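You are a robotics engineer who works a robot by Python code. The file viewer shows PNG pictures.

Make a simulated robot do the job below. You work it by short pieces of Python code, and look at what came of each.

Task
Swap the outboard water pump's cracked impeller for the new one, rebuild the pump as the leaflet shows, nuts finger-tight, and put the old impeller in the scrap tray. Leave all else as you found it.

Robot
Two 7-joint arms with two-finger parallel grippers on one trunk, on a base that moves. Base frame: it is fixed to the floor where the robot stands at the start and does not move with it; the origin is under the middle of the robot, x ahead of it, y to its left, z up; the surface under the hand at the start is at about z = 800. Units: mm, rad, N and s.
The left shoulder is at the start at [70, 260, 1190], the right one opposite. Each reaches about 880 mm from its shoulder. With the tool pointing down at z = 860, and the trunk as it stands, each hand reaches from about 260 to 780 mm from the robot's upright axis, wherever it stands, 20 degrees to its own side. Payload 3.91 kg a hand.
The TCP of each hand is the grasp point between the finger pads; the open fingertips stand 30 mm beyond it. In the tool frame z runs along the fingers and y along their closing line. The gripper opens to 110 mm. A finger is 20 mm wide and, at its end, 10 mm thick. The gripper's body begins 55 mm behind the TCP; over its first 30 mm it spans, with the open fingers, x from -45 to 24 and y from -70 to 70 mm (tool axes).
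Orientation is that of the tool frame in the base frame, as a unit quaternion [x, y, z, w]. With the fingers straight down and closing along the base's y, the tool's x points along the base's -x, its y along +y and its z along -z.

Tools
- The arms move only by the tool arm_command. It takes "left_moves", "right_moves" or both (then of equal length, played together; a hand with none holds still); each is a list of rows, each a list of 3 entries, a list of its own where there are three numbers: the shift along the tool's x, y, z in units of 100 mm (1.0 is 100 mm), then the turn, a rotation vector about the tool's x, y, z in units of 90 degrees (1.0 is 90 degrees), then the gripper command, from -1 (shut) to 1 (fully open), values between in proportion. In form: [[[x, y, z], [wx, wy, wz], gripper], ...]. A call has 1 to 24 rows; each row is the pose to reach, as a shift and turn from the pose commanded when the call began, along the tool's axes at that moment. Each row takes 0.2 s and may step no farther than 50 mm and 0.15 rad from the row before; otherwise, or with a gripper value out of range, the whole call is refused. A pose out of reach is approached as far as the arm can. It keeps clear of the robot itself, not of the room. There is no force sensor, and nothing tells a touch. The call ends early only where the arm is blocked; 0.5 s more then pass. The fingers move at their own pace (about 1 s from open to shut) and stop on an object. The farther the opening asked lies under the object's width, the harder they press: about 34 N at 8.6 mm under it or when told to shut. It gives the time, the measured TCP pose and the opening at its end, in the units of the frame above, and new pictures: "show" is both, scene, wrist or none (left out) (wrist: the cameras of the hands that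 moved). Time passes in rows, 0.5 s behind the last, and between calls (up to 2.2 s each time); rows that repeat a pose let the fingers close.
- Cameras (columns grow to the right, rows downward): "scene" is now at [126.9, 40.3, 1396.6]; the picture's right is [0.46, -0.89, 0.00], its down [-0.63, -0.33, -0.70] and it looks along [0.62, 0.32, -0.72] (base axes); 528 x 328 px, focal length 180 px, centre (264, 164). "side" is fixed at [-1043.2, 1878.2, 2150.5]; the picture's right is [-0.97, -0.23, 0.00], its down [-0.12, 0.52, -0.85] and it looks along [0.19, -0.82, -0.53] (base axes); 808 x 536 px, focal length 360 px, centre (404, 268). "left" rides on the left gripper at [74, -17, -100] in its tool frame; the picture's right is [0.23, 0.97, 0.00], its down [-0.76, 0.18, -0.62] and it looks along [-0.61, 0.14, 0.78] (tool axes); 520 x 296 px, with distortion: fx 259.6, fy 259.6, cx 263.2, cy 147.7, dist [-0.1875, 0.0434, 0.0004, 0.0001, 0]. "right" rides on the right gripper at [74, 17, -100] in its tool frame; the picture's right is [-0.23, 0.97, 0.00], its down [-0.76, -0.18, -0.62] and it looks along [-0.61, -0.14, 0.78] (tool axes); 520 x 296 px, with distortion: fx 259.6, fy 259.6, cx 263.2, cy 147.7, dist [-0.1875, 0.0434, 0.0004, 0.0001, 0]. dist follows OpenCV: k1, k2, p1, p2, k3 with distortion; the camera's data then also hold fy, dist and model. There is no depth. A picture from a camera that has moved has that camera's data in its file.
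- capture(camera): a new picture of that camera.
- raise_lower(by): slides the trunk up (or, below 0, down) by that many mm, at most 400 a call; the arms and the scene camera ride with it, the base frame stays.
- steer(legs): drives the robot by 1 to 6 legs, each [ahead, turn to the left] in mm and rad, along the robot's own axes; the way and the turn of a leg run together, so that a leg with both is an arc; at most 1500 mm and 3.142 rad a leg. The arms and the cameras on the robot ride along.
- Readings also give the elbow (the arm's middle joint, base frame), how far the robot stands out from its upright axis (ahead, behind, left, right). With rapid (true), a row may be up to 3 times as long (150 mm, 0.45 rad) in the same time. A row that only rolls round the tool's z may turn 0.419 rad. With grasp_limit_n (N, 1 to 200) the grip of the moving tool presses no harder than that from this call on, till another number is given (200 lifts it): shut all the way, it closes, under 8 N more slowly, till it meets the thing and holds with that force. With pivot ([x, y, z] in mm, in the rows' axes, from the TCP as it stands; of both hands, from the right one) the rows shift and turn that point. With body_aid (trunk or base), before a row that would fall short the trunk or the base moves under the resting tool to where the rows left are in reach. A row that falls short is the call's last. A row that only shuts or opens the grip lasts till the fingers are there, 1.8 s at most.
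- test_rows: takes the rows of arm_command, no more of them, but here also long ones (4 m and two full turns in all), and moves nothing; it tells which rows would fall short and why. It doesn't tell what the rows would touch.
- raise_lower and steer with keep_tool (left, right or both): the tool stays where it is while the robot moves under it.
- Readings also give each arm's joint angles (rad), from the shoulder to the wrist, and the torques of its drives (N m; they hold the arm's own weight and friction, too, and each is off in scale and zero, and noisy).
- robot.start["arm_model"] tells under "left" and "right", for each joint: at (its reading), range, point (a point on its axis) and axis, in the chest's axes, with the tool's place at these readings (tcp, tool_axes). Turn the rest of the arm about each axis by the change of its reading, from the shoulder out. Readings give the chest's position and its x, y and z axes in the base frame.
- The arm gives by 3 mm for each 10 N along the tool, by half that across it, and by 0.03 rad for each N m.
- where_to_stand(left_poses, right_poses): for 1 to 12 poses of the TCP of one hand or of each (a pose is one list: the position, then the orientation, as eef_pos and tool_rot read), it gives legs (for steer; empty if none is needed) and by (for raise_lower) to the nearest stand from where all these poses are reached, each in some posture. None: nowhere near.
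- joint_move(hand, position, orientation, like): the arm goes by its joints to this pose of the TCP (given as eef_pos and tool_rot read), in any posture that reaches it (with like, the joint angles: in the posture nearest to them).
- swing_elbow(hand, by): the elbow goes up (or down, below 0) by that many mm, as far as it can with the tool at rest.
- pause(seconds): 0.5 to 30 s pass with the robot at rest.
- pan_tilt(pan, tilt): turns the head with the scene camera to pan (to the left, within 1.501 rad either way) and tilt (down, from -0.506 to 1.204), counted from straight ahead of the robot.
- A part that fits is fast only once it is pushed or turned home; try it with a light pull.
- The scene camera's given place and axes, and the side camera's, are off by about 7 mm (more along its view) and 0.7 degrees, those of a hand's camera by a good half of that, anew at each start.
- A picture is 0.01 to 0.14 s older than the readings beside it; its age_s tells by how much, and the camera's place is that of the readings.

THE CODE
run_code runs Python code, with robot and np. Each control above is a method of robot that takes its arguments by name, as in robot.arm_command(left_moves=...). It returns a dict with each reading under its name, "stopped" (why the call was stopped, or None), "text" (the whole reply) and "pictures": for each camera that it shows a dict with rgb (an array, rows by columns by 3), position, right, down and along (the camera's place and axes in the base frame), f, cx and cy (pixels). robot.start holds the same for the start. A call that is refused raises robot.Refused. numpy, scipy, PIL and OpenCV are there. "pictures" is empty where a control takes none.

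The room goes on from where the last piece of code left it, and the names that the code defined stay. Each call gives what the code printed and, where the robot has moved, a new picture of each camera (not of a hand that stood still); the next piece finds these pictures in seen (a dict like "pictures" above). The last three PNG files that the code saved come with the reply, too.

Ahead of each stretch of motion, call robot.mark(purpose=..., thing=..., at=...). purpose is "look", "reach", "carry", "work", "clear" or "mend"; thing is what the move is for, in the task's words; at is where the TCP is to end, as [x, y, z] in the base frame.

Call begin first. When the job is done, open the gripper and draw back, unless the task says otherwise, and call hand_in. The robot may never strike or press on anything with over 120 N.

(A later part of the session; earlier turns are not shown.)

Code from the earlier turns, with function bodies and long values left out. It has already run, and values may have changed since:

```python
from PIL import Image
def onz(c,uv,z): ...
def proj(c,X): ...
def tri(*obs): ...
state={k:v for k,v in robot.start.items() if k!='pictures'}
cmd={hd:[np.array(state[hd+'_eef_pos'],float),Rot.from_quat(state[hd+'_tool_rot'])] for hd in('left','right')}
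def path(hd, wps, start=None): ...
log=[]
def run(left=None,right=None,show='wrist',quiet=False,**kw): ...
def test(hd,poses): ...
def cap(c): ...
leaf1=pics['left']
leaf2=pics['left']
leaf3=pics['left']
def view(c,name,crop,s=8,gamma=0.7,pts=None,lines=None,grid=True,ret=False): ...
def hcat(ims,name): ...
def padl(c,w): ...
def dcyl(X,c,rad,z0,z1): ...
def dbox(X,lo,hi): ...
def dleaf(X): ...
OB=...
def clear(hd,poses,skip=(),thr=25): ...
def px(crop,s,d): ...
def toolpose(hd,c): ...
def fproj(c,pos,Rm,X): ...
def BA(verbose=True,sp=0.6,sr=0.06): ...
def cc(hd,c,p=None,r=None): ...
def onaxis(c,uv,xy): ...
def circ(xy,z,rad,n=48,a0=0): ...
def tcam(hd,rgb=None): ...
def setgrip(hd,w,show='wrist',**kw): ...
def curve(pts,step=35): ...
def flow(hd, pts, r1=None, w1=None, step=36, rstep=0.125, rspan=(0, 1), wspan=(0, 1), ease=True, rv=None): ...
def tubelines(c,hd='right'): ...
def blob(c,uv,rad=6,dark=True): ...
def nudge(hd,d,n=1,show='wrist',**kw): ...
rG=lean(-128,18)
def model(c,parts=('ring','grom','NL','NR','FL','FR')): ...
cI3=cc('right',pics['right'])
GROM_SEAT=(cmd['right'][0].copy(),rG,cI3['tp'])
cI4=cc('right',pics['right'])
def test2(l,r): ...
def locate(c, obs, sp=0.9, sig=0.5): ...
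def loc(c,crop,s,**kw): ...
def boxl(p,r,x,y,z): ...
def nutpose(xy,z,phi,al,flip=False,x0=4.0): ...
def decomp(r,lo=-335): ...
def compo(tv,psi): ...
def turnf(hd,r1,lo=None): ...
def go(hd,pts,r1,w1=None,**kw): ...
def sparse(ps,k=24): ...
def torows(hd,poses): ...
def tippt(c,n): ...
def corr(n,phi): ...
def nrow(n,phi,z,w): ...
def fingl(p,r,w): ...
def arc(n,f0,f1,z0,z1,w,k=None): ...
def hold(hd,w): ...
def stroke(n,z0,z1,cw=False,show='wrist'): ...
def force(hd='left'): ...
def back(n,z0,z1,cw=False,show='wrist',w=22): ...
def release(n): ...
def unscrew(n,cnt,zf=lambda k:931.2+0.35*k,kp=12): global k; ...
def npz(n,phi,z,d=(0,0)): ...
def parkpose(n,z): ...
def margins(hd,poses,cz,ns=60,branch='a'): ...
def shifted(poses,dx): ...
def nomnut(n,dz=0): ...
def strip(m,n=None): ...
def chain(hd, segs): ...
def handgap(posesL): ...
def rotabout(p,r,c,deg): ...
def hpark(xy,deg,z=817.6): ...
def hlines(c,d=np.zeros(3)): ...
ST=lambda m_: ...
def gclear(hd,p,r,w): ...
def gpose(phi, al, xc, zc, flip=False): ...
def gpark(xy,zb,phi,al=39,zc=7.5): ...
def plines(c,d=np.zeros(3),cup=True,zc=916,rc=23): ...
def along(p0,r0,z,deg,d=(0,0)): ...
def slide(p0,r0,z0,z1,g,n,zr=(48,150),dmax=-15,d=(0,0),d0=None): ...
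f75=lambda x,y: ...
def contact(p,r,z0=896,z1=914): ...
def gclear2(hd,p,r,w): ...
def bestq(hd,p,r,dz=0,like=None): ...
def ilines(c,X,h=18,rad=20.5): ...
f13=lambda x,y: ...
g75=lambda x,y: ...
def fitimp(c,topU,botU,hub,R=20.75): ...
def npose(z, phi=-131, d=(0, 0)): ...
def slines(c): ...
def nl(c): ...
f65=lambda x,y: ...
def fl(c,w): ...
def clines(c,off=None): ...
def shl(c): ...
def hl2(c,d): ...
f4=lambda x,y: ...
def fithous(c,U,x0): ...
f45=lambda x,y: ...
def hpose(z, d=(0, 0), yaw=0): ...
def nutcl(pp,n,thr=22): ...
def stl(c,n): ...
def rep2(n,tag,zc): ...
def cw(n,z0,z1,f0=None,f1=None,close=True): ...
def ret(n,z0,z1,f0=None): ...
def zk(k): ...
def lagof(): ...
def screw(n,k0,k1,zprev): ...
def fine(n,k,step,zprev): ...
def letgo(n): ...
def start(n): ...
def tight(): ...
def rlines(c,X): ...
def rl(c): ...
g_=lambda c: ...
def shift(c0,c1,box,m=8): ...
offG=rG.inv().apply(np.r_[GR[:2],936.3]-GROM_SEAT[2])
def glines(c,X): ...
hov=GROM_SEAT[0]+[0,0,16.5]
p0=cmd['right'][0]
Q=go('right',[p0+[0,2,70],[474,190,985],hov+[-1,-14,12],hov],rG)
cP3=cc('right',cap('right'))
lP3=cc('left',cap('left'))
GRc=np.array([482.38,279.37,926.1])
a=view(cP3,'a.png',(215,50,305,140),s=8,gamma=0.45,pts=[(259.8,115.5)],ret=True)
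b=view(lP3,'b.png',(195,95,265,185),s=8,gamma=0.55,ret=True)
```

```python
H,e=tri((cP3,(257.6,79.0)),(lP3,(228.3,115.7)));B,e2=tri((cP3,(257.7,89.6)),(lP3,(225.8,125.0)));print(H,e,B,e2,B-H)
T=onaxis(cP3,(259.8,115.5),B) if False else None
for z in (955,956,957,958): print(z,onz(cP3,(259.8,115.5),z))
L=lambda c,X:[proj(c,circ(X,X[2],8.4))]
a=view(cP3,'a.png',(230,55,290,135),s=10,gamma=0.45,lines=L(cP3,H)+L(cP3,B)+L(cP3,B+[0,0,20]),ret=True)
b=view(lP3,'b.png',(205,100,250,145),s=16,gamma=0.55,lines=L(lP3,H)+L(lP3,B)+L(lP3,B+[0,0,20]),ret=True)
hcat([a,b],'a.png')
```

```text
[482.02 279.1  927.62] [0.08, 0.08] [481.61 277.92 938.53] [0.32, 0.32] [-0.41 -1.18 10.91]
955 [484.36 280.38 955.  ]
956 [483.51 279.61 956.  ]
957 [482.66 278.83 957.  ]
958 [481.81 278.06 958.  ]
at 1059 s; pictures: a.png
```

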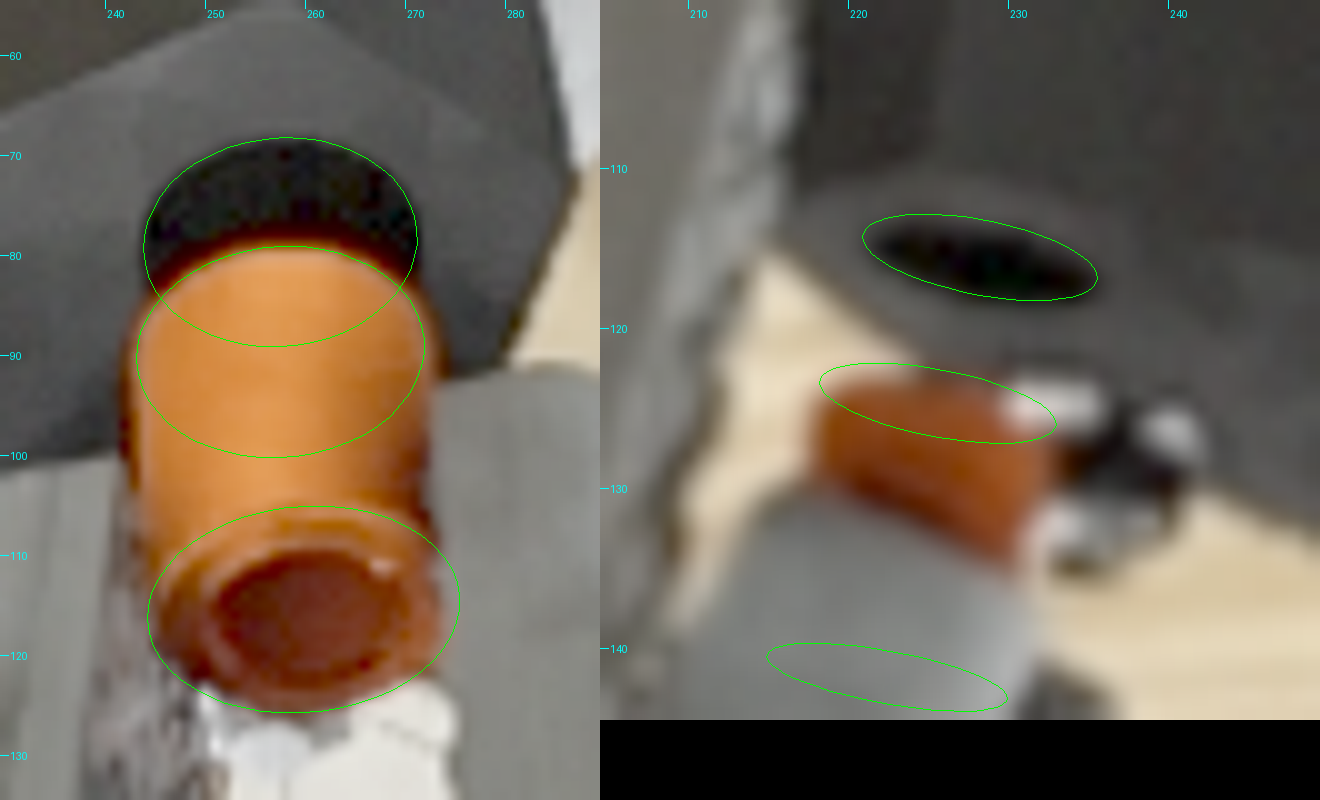

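```python
robot.mark(purpose='carry',thing='orange grommet',at=[float(x) for x in cmd['right'][0]+[0.7,1.1,-8]])
cP4=nudge('right',[0.7,1.1,-8.0],n=2);cP4=cc('right',cap('right'));lP4=cc('left',cap('left'));print(cP4['tp'])
a=view(cP4,'a.png',(230,55,290,135),s=10,gamma=0.45,ret=True)
b=view(lP4,'b.png',(205,100,250,145),s=16,gamma=0.55,lines=L(lP3,H),ret=True)
hcat([a,b],'a.png')
```

```text
right t 1059.5 pos [480.1 274.8 970.6] err [-0.56 -0.83  1.93] rerr(deg) [-0.09  0.04 -0.02] w 15.6 q [ 1.51 -0.39 -1.78  1.33 -1.2  -0.27  2.53] tau [19.84 -1.55  7.77 -0.49  0.49 -0.41  0.19] stopped None
[480.41 275.71 971.01]
at 1060 s; pictures: scene, right, side, a.png
```

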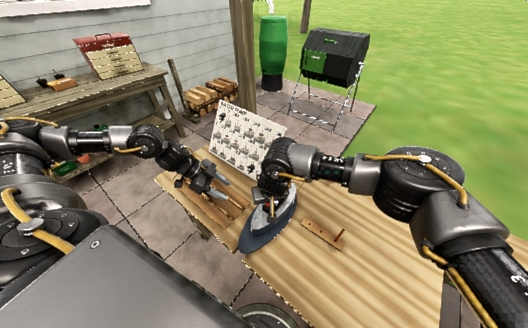

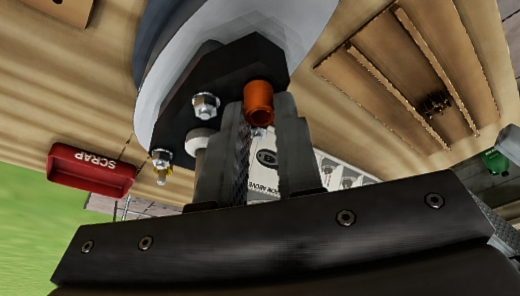

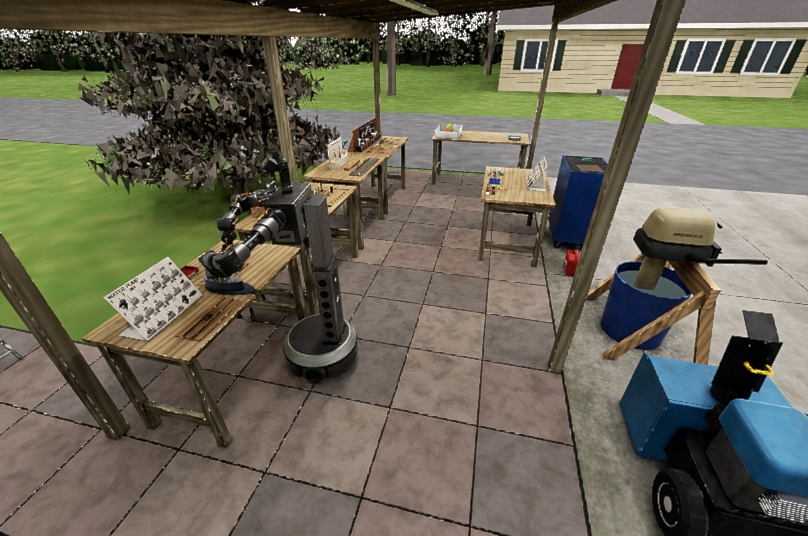

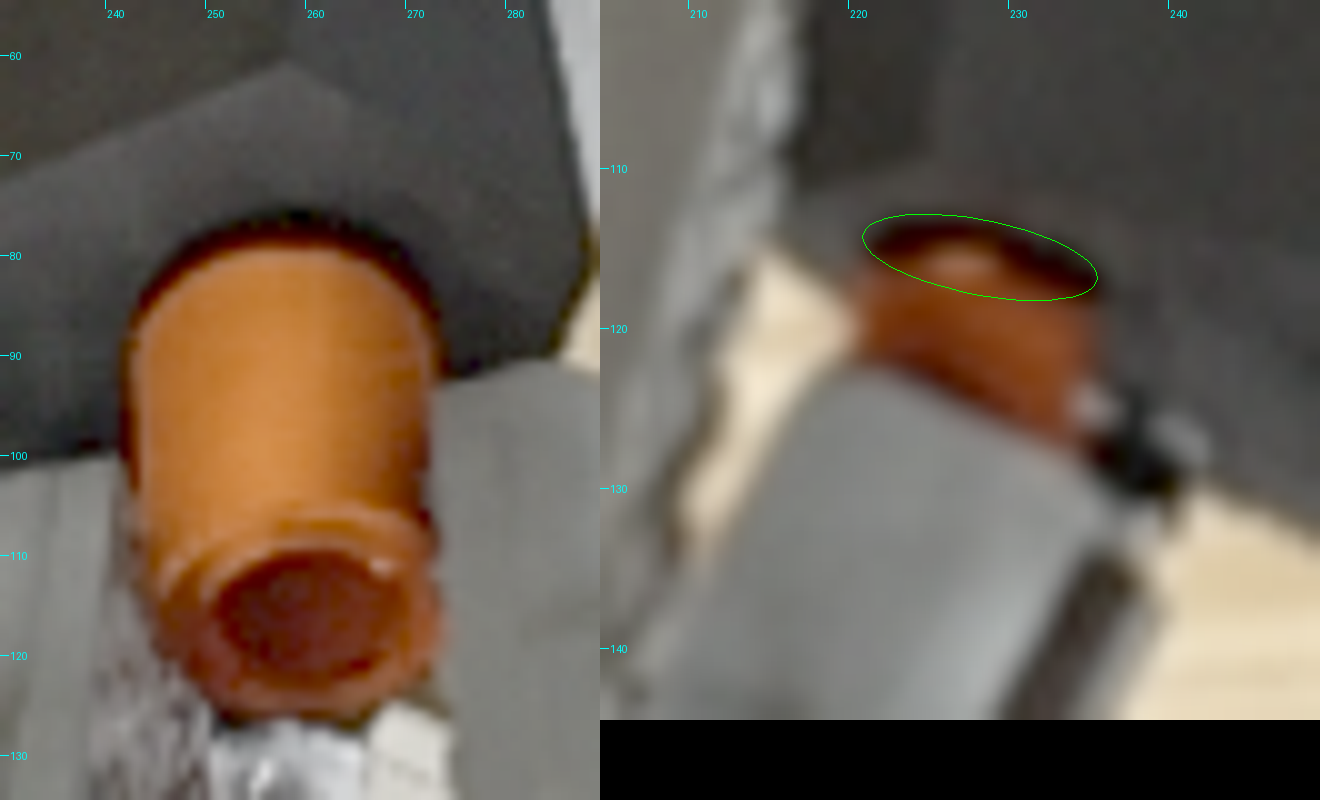

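```python
robot.mark(purpose='work',thing='orange grommet',at=[float(x) for x in cmd['right'][0]+[-0.3,0.2,-14]])
cP5=nudge('right',[-0.3,0.2,-8.0],n=3);cP5=cc('right',cap('right'));lP5=cc('left',cap('left'));print(cP5['tp'])
a=view(cP5,'a.png',(230,55,290,135),s=10,gamma=0.45,pts=[(259.8,115.5)],ret=True)
b=view(lP5,'b.png',(205,100,250,145),s=16,gamma=0.55,lines=L(lP3,H),ret=True)
hcat([a,b],'a.png')
```

```text
right t 1060.5 pos [480.4 276.3 962.8] err [0.04 0.47 2.13] rerr(deg) [-0.09  0.04 -0.02] w 15.6 q [ 1.5  -0.39 -1.79  1.31 -1.19 -0.28  2.52] tau [17.96 -2.31  7.68  0.4   0.63 -0.28  0.19] stopped None
[480.22 276.12 963.67]
at 1060 s; pictures: scene, right, side, a.png
```

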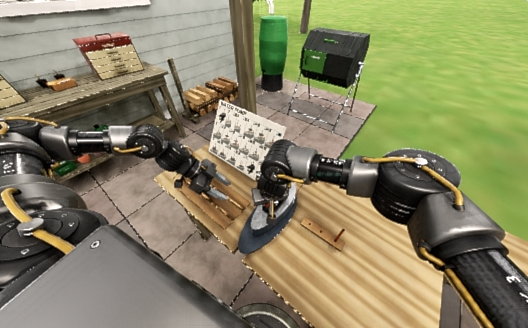

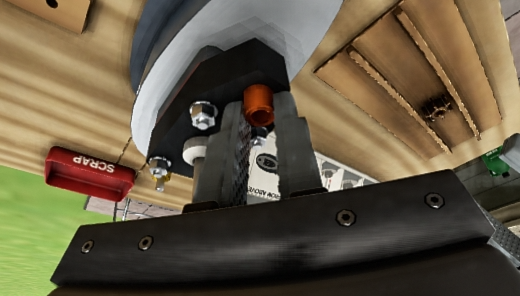

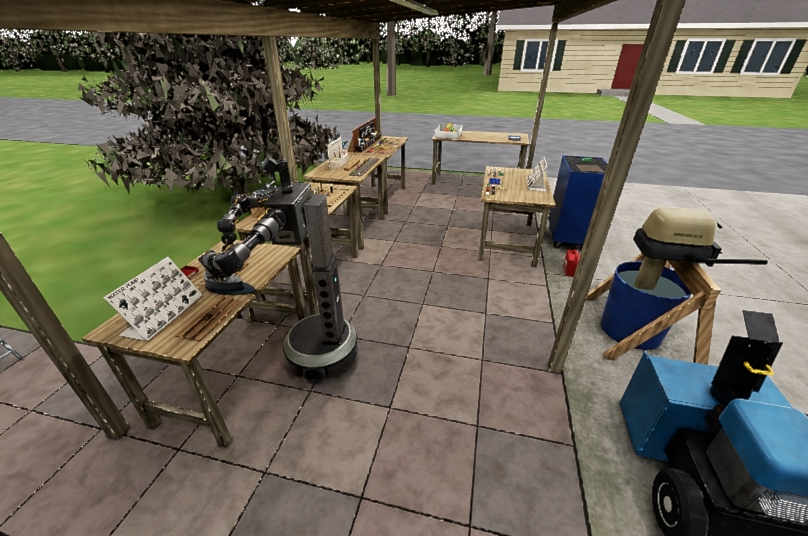

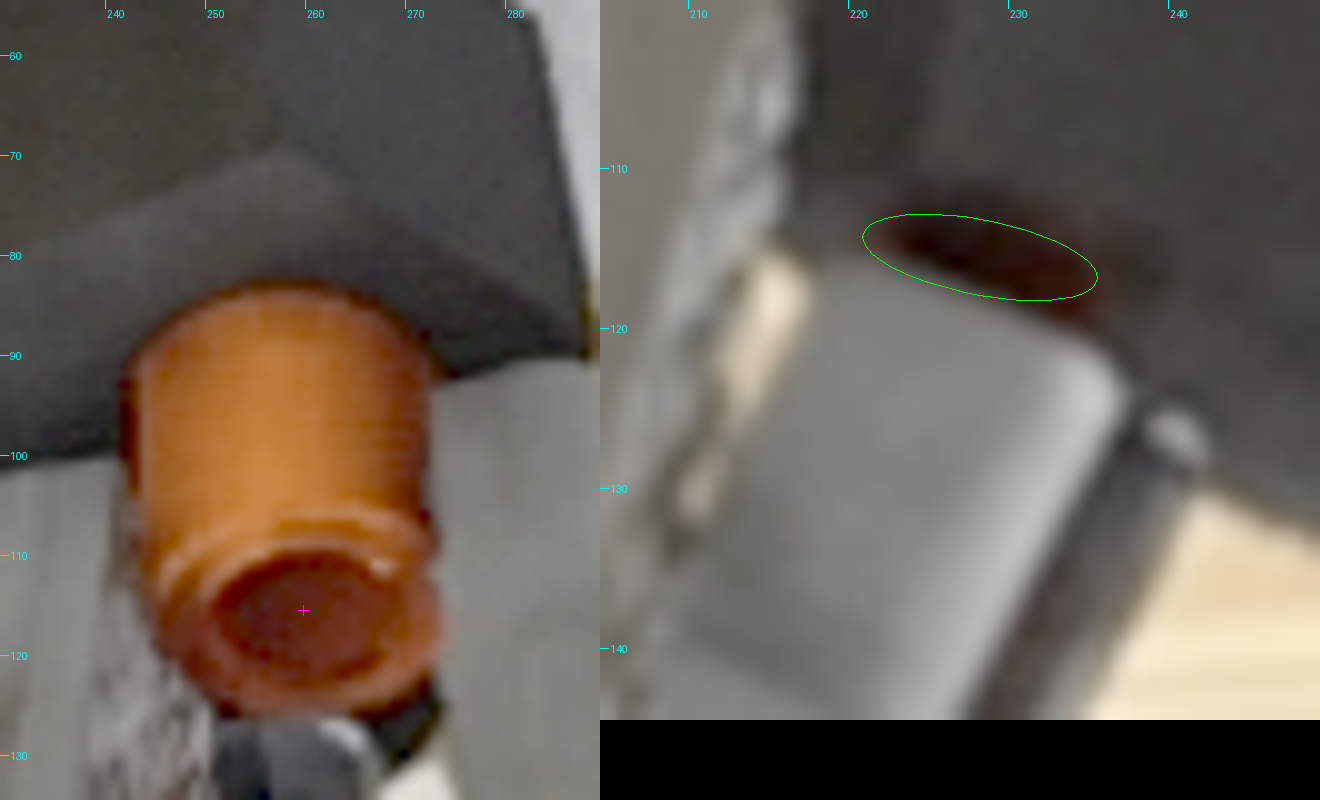

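```python
cP6=nudge('right',[0,0,-10.5],n=4);cP6=cc('right',cap('right'));lP6=cc('left',cap('left'));print(cP6['tp'])
a=view(cP6,'a.png',(230,65,290,145),s=10,gamma=0.45,pts=[(259.8,115.5)],ret=True)
a2=view(cI3,'a.png',(230,65,290,145),s=10,gamma=0.45,pts=[(259.8,115.5)],ret=True)
b=view(lP6,'b.png',(205,100,250,145),s=12,gamma=0.55,lines=L(lP3,H),ret=True)
hcat([a,a2,b],'a.png')
```

```text
right t 1061.4 pos [479.6 275.6 958.4] err [-0.76 -0.23  8.23] rerr(deg) [ 0.23 -0.33 -0.08] w 15.6 q [ 1.48 -0.39 -1.8   1.3  -1.18 -0.29  2.51] tau [12.08 -3.16  4.66  0.79  0.77  0.39  0.25] stopped None
[479.25 275.41 959.11]
at 1061 s; pictures: scene, right, side, a.png
```

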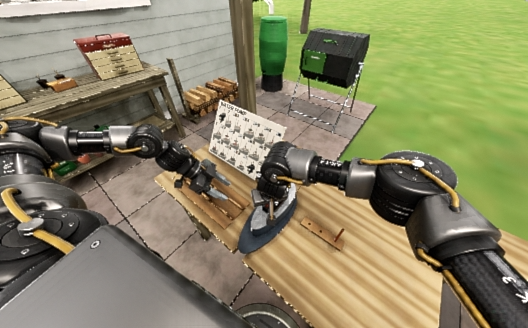

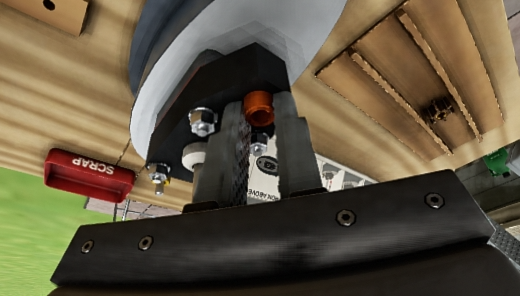

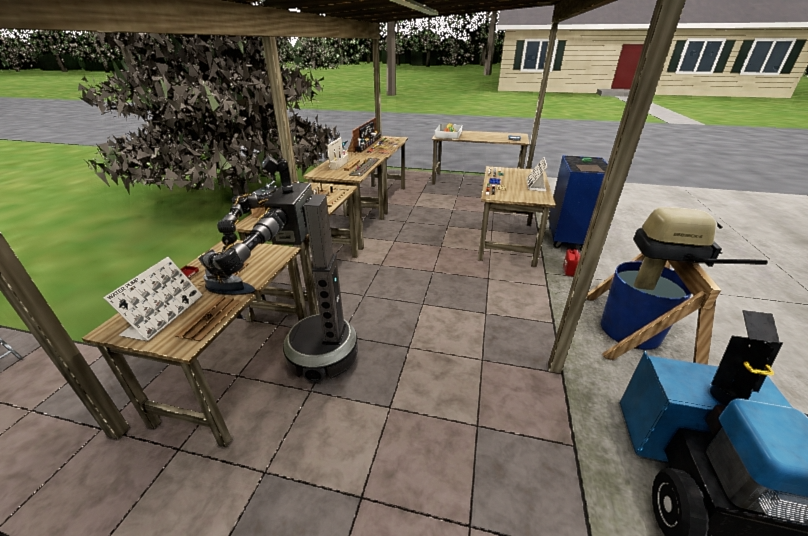

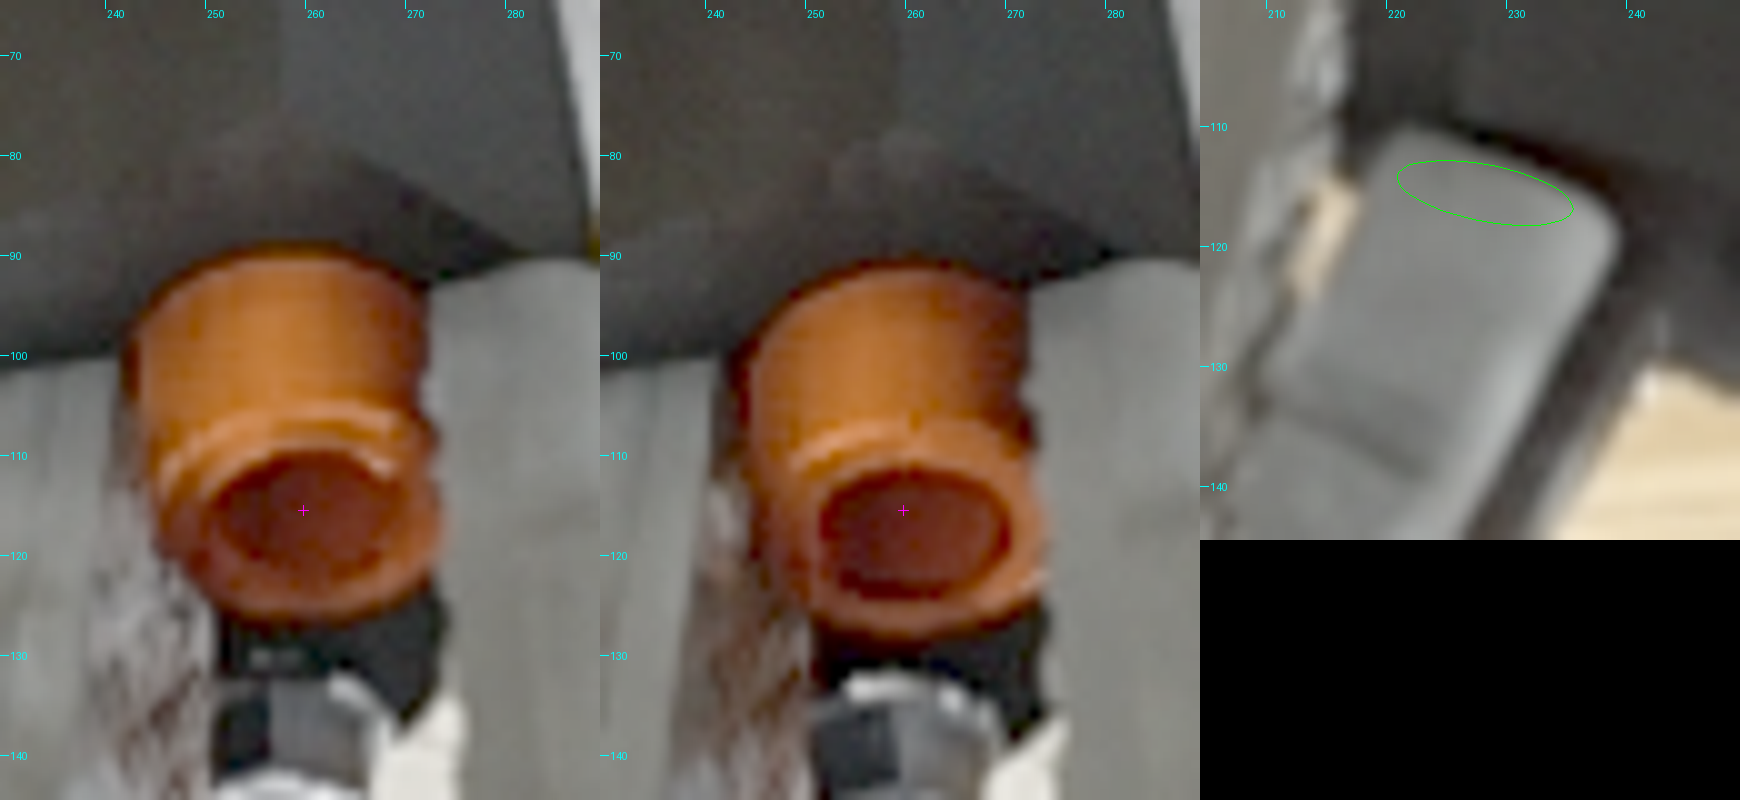

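```python
cP7=nudge('right',[0,0,11.5],n=2);cP7=cc('right',cap('right'));print(cP7['tp'])
print(shift(cP6,cP7,(185,105,220,140)),shift(cP6,cP7,(246,100,274,128)))
a=view(cP7,'a.png',(230,65,290,145),s=10,gamma=0.45,pts=[(259.8,115.5)],ret=True)
a2=view(cP6,'a.png',(230,65,290,145),s=10,gamma=0.45,pts=[(259.8,115.5)],ret=True)
hcat([a,a2],'a.png')
```

```text
right t 1062.2 pos [478.7 275.7 961.8] err [-1.66 -0.13  0.13] rerr(deg) [ 0.02 -0.16 -0.13] w 15.6 q [ 1.49 -0.39 -1.79  1.31 -1.19 -0.28  2.52] tau [19.07 -3.96  8.33  0.59  0.99 -0.17  0.26] stopped None
[479.17 275.78 962.15]
(array([ 0.25, -5.25]), 0.93) (array([ 0.  , -0.25]), 0.94)
at 1062 s; pictures: scene, right, side, a.png
```

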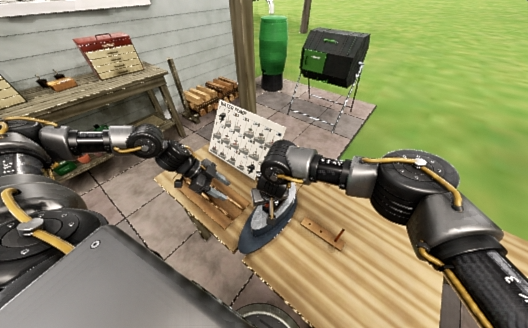

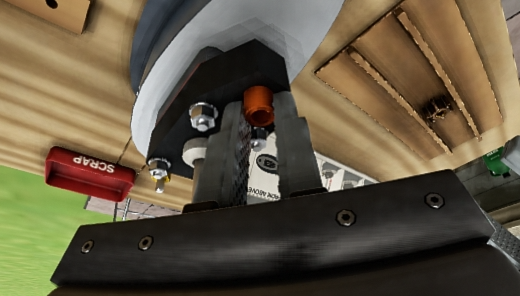

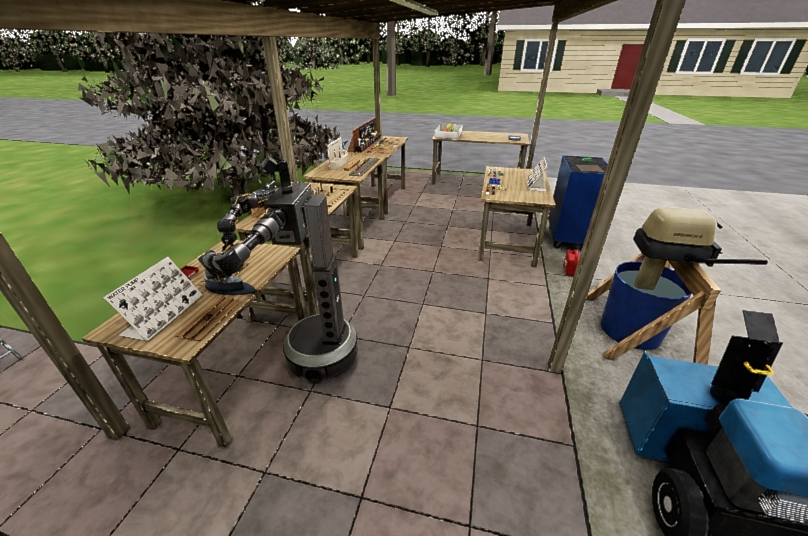

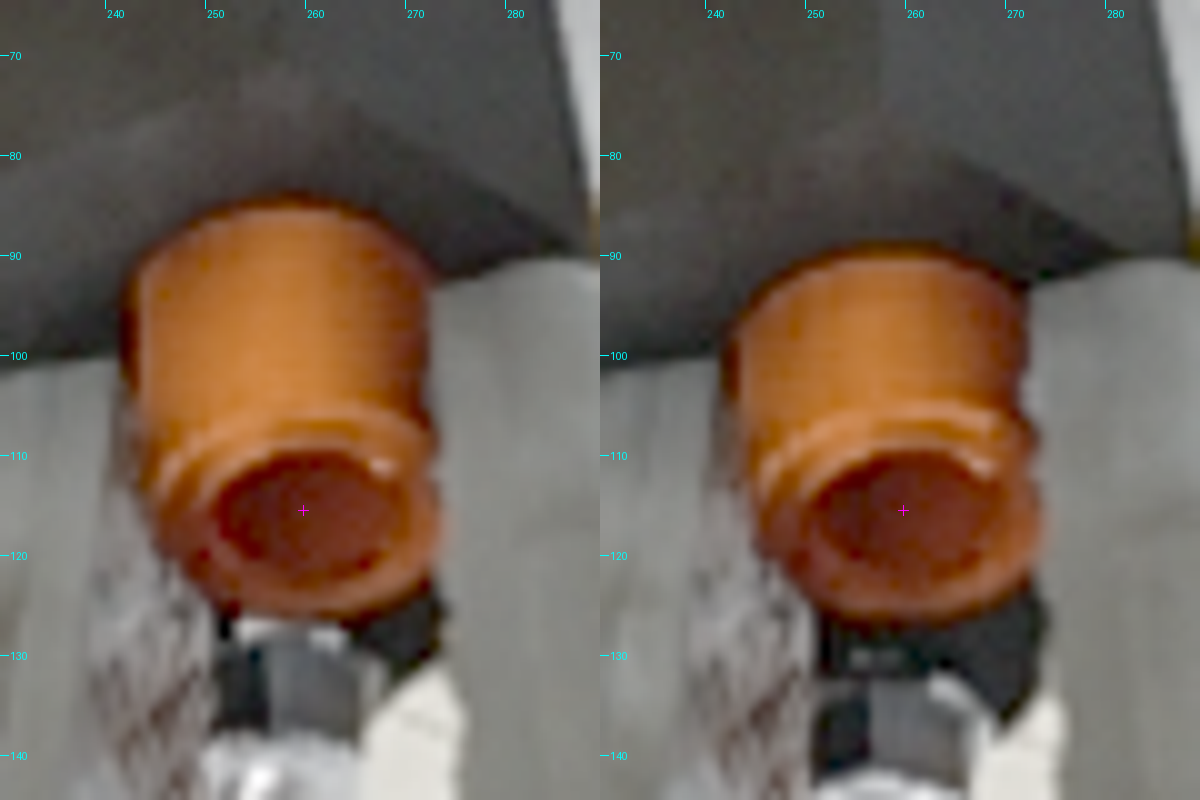

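```python
print(type(log),len(log));e=log[0];print(type(e), list(e.keys()) if isinstance(e,dict) else [type(x) for x in e])
for i,e in enumerate(log[:45]):
    if isinstance(e,dict):
        try: print(i,round(e['time'],1) if 'time' in e else '',np.round(e['right_eef_pos'],1),e.get('right_gripper_width',e.get('right_opening')),np.round(e.get('right_torques',[0]),1),e.get('stopped'))
        except Exception as x: print(i,x)
```

```text
<class 'list'> 391
<class 'dict'> ['stopped', 'text', 't', 'left_eef_pos', 'left_tool_rot', 'left_grip_width', 'left_joint angles', 'left_joint torques', 'left_elbow', 'right_eef_pos', 'right_tool_rot', 'right_grip_width', 'right_joint angles', 'right_joint torques', 'right_elbow', "left joints allow a turn about the tool's z of", 'trunk travel left (down, up)', 'robot x, y, heading', 'stands out', 'chest position', 'chest axes', 'head pan, tilt']
0  [ 316.2   32.6 1077.3] None [0] None
1  [ 315.2   31.9 1077.4] None [0] None
2  [ 315.2   32.3 1077.4] None [0] None
3  [ 315.6   31.9 1077.3] None [0] None
4  [ 315.2   32.2 1077.3] None [0] None
5  [ 380.6   94.7 1078.2] None [0] None
6  [ 379.1   92.9 1077.5] None [0] None
7  [ 501.   185.6 1019.7] None [0] None
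8  [ 481.2  272.9 1015.7] None [0] None
9  [ 481.3  273.3 1015.5] None [0] None
10  [ 481.1  276.1 1054.1] None [0] None
11  [573.   11.8 917.7] None [0] None
12  [573.2  14.6 911.2] None [0] None
13  [572.8  14.4 911. ] None [0] None
14  [573.   12.8 905.1] None [0] None
15  [575.5  13.4 900.3] None [0] None
16  [574.7  11.9 897.4] None [0] None
17  [478.1 276.2 974.5] None [0] None
18  [479.6 273.9 959. ] None [0] None
19  [479.1 273.9 959.1] None [0] None
20  [479.6 274.9 987.5] None [0] None
21  [468.3 114.3 846.7] None [0] None
22  [467.7 113.6 841.8] None [0] None
23  [467.8 113.7 841.6] None [0] None
24  [ 536.7   68.7 1007.8] None [0] None
25  [ 536.3   68.4 1006.5] None [0] None
26  [ 537.4   69.1 1006.4] None [0] None
27  [ 537.7   68.9 1006.3] None [0] None
28  [ 537.5   68.9 1006.6] None [0] None
29  [ 537.6   69.1 1006.4] None [0] None
30  [ 537.6   69.1 1006.3] None [0] None
31  [ 537.7   69.1 1006.3] None [0] None
32  [ 537.5   69.2 1006.4] None [0] None
33  [ 537.4   69.4 1006.5] None [0] None
34  [ 537.6   69.  1006.4] None [0] None
35  [ 537.6   69.8 1005.9] None [0] None
36  [ 537.4   69.6 1006. ] None [0] None
37  [ 537.2   69.7 1006.1] None [0] None
38  [ 537.8   69.3 1006.2] None [0] None
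39  [ 538.    68.9 1006.1] None [0] None
40  [ 538.2   68.9 1005.9] None [0] None
41  [ 536.    71.  1006.6] None [0] None
42  [ 536.8   70.  1006.1] None [0] None
43  [ 537.5   69.8 1005.4] None [0] None
44  [ 537.1   68.8 1007.3] None [0] None
at 1062 s; pictures: none, as the robot has not moved
```

```python
for i in list(range(7,24))+list(range(len(log)-9,len(log))):
    e=log[i];print(i,round(e['t'],2),np.round(e['right_eef_pos'],1),e['right_grip_width'],np.round(e['right_joint torques'],1))
print(log[10]['text'][:600]);print(log[20]['text'][:600])
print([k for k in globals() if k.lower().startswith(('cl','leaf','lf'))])
```

```text
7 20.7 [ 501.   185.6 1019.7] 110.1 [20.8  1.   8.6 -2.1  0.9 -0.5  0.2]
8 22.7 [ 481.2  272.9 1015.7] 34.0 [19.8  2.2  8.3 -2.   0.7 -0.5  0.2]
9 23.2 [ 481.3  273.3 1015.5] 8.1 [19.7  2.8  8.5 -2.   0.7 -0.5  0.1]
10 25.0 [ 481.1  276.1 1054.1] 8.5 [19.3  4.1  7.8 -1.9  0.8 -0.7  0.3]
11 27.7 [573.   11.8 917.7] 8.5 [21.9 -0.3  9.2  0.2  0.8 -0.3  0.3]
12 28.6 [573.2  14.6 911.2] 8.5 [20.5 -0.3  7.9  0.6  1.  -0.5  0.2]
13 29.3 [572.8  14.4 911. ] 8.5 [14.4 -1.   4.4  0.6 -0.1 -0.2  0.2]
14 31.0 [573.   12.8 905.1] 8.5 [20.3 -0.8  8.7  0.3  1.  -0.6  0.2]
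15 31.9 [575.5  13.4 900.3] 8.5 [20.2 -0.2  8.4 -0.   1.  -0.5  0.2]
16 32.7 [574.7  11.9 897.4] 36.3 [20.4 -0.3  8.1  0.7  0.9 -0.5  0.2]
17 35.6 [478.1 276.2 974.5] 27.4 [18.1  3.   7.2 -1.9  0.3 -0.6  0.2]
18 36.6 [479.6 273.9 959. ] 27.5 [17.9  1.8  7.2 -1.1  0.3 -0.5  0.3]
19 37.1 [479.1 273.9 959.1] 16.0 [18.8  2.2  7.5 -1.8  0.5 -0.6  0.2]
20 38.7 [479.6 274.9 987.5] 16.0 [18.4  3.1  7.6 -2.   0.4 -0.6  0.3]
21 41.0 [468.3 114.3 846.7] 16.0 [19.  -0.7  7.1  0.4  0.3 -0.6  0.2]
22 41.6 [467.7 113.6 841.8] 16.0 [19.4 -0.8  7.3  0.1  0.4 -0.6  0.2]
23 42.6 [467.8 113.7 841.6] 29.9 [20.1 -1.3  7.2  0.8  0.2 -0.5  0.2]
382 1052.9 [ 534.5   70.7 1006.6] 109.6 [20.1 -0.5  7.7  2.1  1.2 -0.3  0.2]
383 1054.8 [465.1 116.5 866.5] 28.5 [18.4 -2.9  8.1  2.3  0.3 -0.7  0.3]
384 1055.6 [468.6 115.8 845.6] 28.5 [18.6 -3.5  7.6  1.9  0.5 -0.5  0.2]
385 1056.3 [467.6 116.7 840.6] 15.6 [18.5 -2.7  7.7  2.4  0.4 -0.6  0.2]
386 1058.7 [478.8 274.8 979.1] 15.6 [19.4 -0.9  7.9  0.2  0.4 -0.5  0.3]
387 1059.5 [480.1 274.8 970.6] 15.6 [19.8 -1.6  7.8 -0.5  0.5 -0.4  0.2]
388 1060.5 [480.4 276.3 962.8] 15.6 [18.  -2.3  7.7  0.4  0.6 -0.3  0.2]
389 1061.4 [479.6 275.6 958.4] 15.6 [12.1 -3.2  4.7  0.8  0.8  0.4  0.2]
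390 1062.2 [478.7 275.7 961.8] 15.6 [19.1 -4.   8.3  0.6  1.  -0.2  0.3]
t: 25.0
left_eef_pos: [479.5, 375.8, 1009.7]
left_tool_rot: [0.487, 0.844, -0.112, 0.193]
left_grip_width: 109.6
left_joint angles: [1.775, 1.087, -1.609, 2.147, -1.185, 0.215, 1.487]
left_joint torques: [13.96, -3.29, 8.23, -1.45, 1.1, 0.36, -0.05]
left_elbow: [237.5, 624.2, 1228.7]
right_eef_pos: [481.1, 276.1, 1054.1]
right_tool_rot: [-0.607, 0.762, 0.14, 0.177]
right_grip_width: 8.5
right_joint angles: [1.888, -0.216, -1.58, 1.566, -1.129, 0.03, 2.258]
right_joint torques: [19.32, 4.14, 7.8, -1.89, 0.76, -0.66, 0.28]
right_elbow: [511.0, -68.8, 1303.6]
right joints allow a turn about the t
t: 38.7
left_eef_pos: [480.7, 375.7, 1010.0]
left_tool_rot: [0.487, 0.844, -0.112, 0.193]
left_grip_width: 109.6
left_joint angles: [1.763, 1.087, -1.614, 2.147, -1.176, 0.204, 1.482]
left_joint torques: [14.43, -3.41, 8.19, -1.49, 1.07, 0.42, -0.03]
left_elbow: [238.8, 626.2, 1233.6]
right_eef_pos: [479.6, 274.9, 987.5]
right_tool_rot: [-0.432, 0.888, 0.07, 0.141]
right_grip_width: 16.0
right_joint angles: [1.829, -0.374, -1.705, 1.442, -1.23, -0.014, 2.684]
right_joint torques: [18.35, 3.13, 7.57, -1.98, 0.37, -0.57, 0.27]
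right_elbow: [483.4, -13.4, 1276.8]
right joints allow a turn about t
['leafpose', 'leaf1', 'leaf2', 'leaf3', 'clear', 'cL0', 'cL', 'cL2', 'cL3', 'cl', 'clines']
at 1062 s; pictures: none, as the robot has not moved
```

```python
print(type(leaf1),type(leaf2),type(leaf3))
import os;print(os.listdir('.'))
for k,l in enumerate((leaf1,leaf2,leaf3)):
    if isinstance(l,dict):
        im=Image.fromarray(np.asarray(l['rgb']));im.resize((im.width*3,im.height*3),Image.LANCZOS).save(f'l{k}.png')
```

```text
<class 'dict'> <class 'dict'> <class 'dict'>
['now.json', '.link', '.new', 'a.png', '.mark', 'c.png', '.shown', 'printed.txt', 'pics', 'b.png']
at 1062 s; pictures: l0.png, l1.png, l2.png
```

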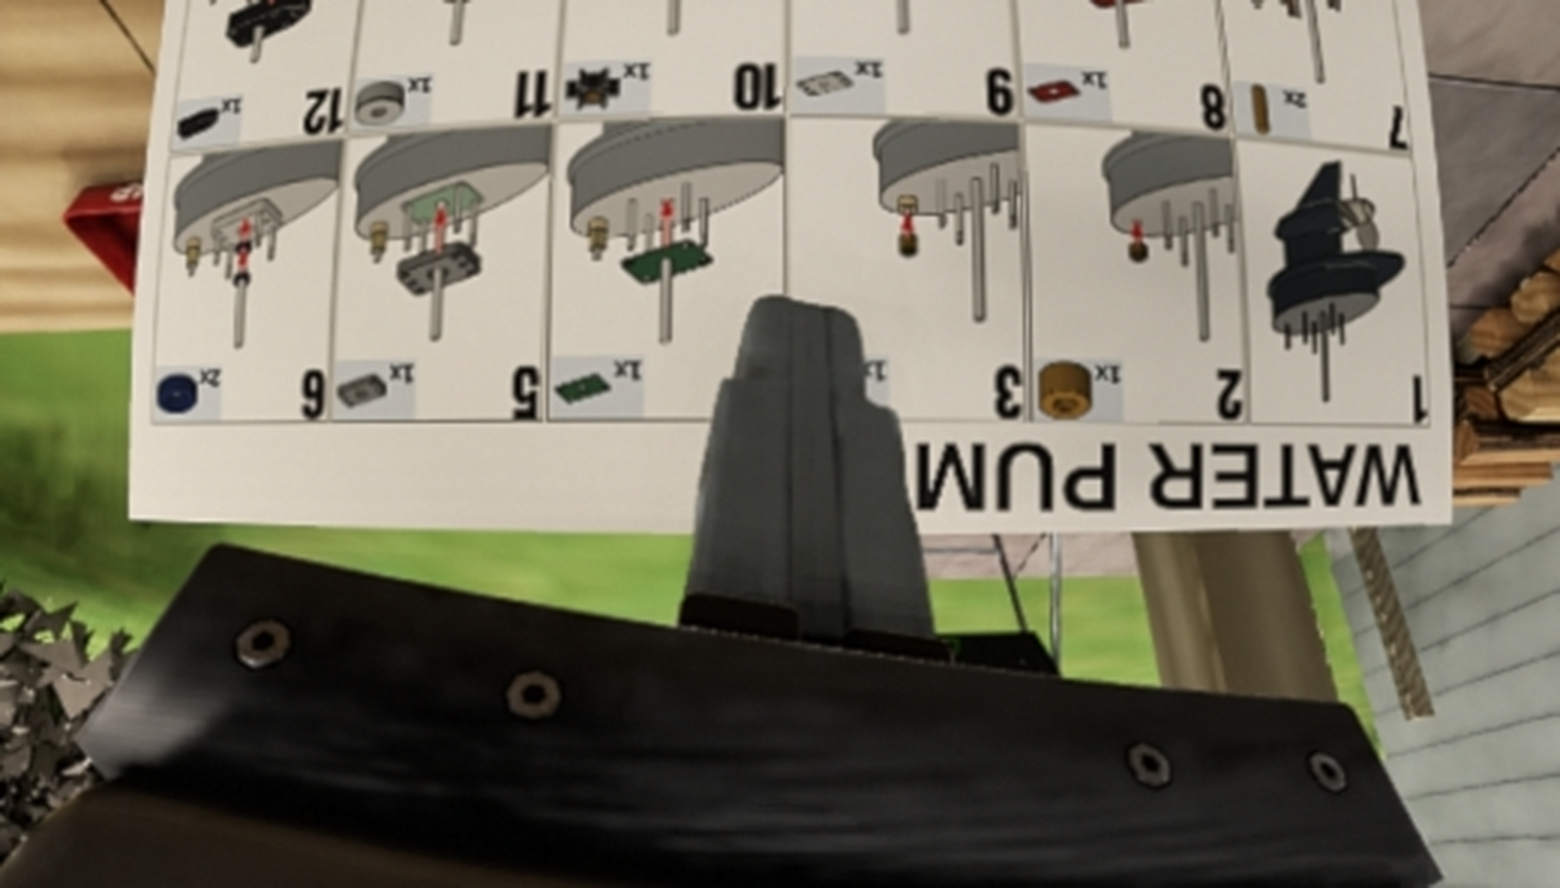

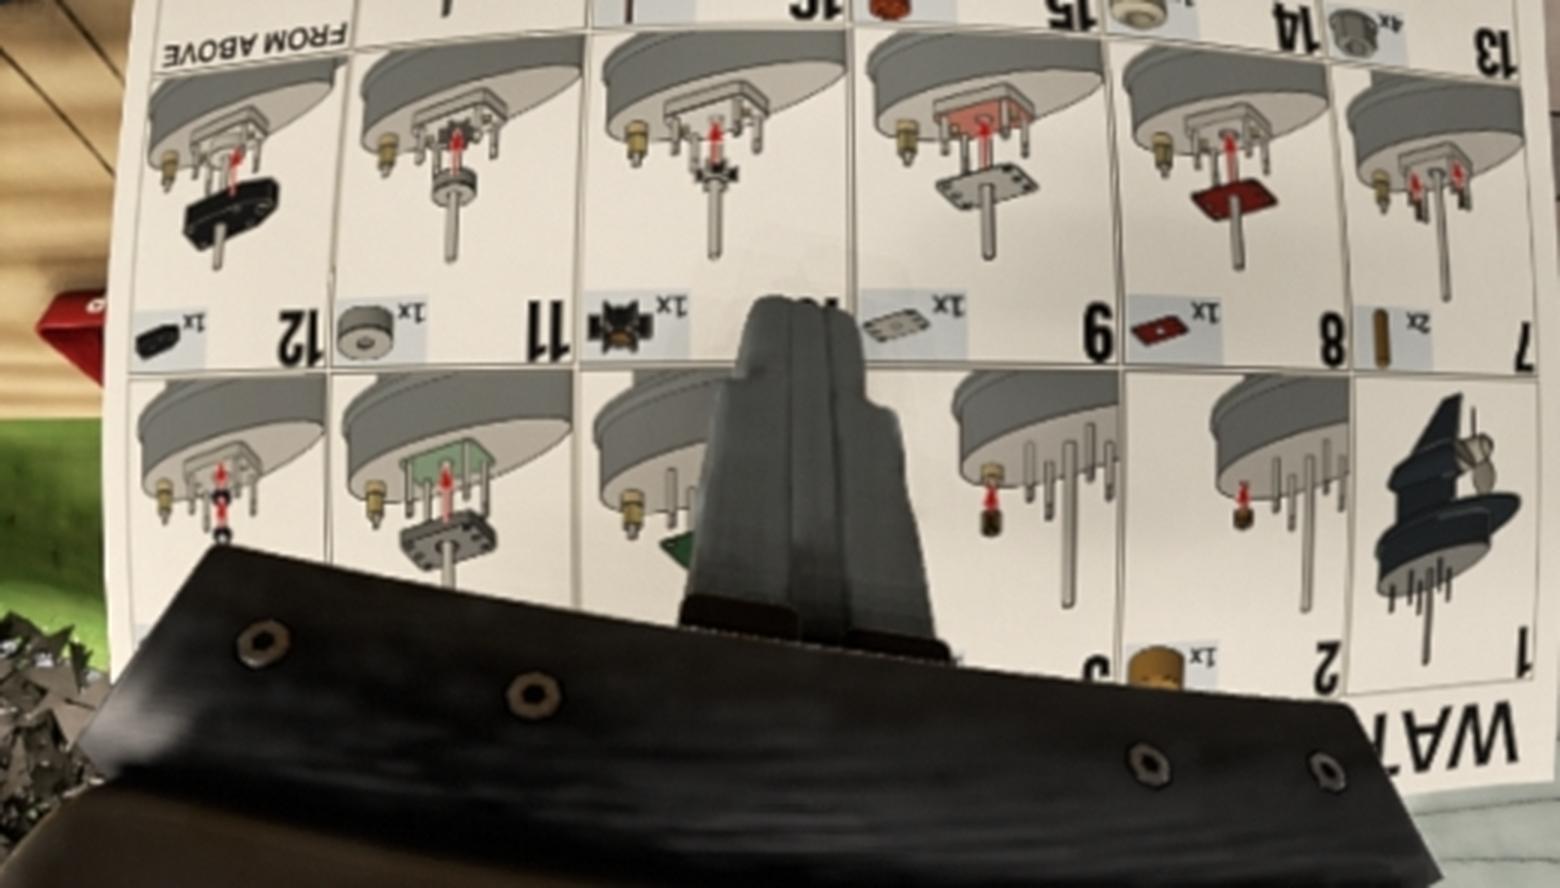

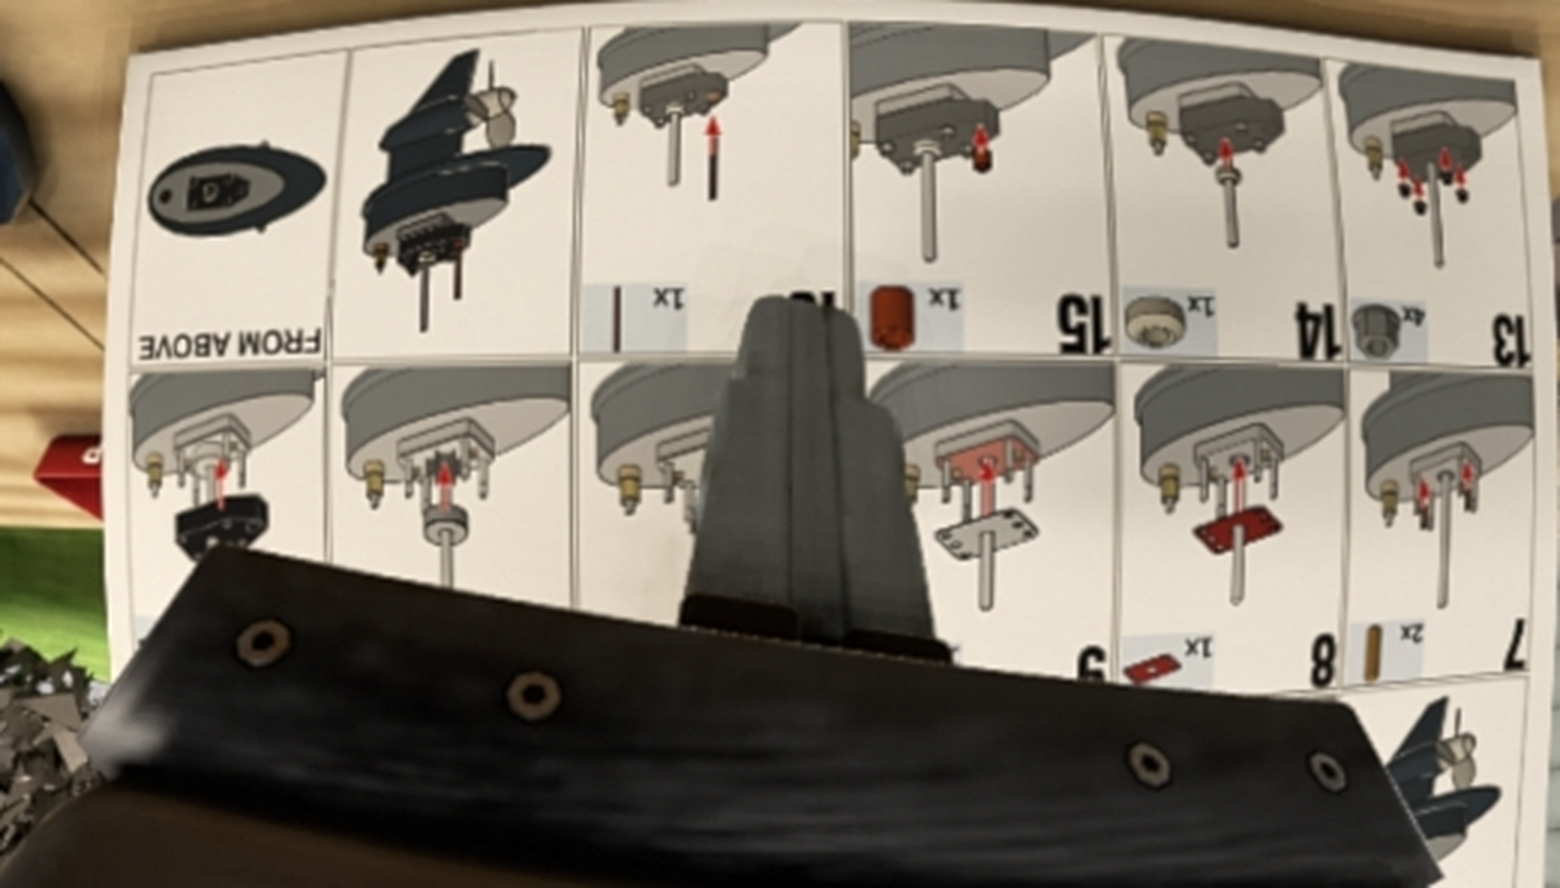

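```python
b=cmd['right'][0].copy();print(b)
P=lambda z:np.array([b[0],b[1],z])
Q=path('right',[dict(p=P(973),n=2),dict(p=P(965),n=2),dict(p=P(958),n=2)])
robot.mark(purpose='work',thing='orange grommet',at=[float(x) for x in P(958)])
run(right=Q)
cP8=cc('right',cap('right'));print(shift(cP6,cP8,(185,105,220,140)),shift(cP6,cP8,(246,100,274,128)))
if state['right_eef_pos'][2]<962:
    run(right=path('right',[dict(p=P(944.5),n=3),dict(p=P(944.5),n=1)]))
    cP9=cc('right',cap('right'));print(shift(cP6,cP9,(185,105,220,140)),shift(cP6,cP9,(246,100,274,128)))
    a=view(cP9,'a.png',(230,65,290,145),s=10,gamma=0.45,pts=[(259.8,115.5)],ret=True)
    a2=view(cP6,'a.png',(230,65,290,145),s=10,gamma=0.45,pts=[(259.8,115.5)],ret=True)
    hcat([a,a2],'a.png')
```

```text
[480.36 275.83 961.67]
right t 1063.7 pos [480.3 275.2 959.8] err [-0.06 -0.63  1.8 ] rerr(deg) [ 0.06 -0.02 -0.01] w 15.6 q [ 1.48 -0.39 -1.79  1.31 -1.19 -0.29  2.51] tau [18.93 -1.44  7.16  0.19  0.47 -0.55  0.31] stopped None
(array([ 0.25, -2.  ]), 0.94) (array([0., 0.]), 0.98)
right t 1064.6 pos [479.8 276.1 959.3] err [-0.56  0.27 14.8 ] rerr(deg) [ 0.27 -0.44  0.01] w 15.6 q [ 1.48 -0.39 -1.79  1.3  -1.18 -0.3   2.5 ] tau [ 7.85 -3.79  1.13  0.78 -0.05  1.17  0.35] stopped None
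(array([0., 0.]), 0.99) (array([0., 0.]), 0.99)
at 1065 s; pictures: scene, right, side, a.png
```

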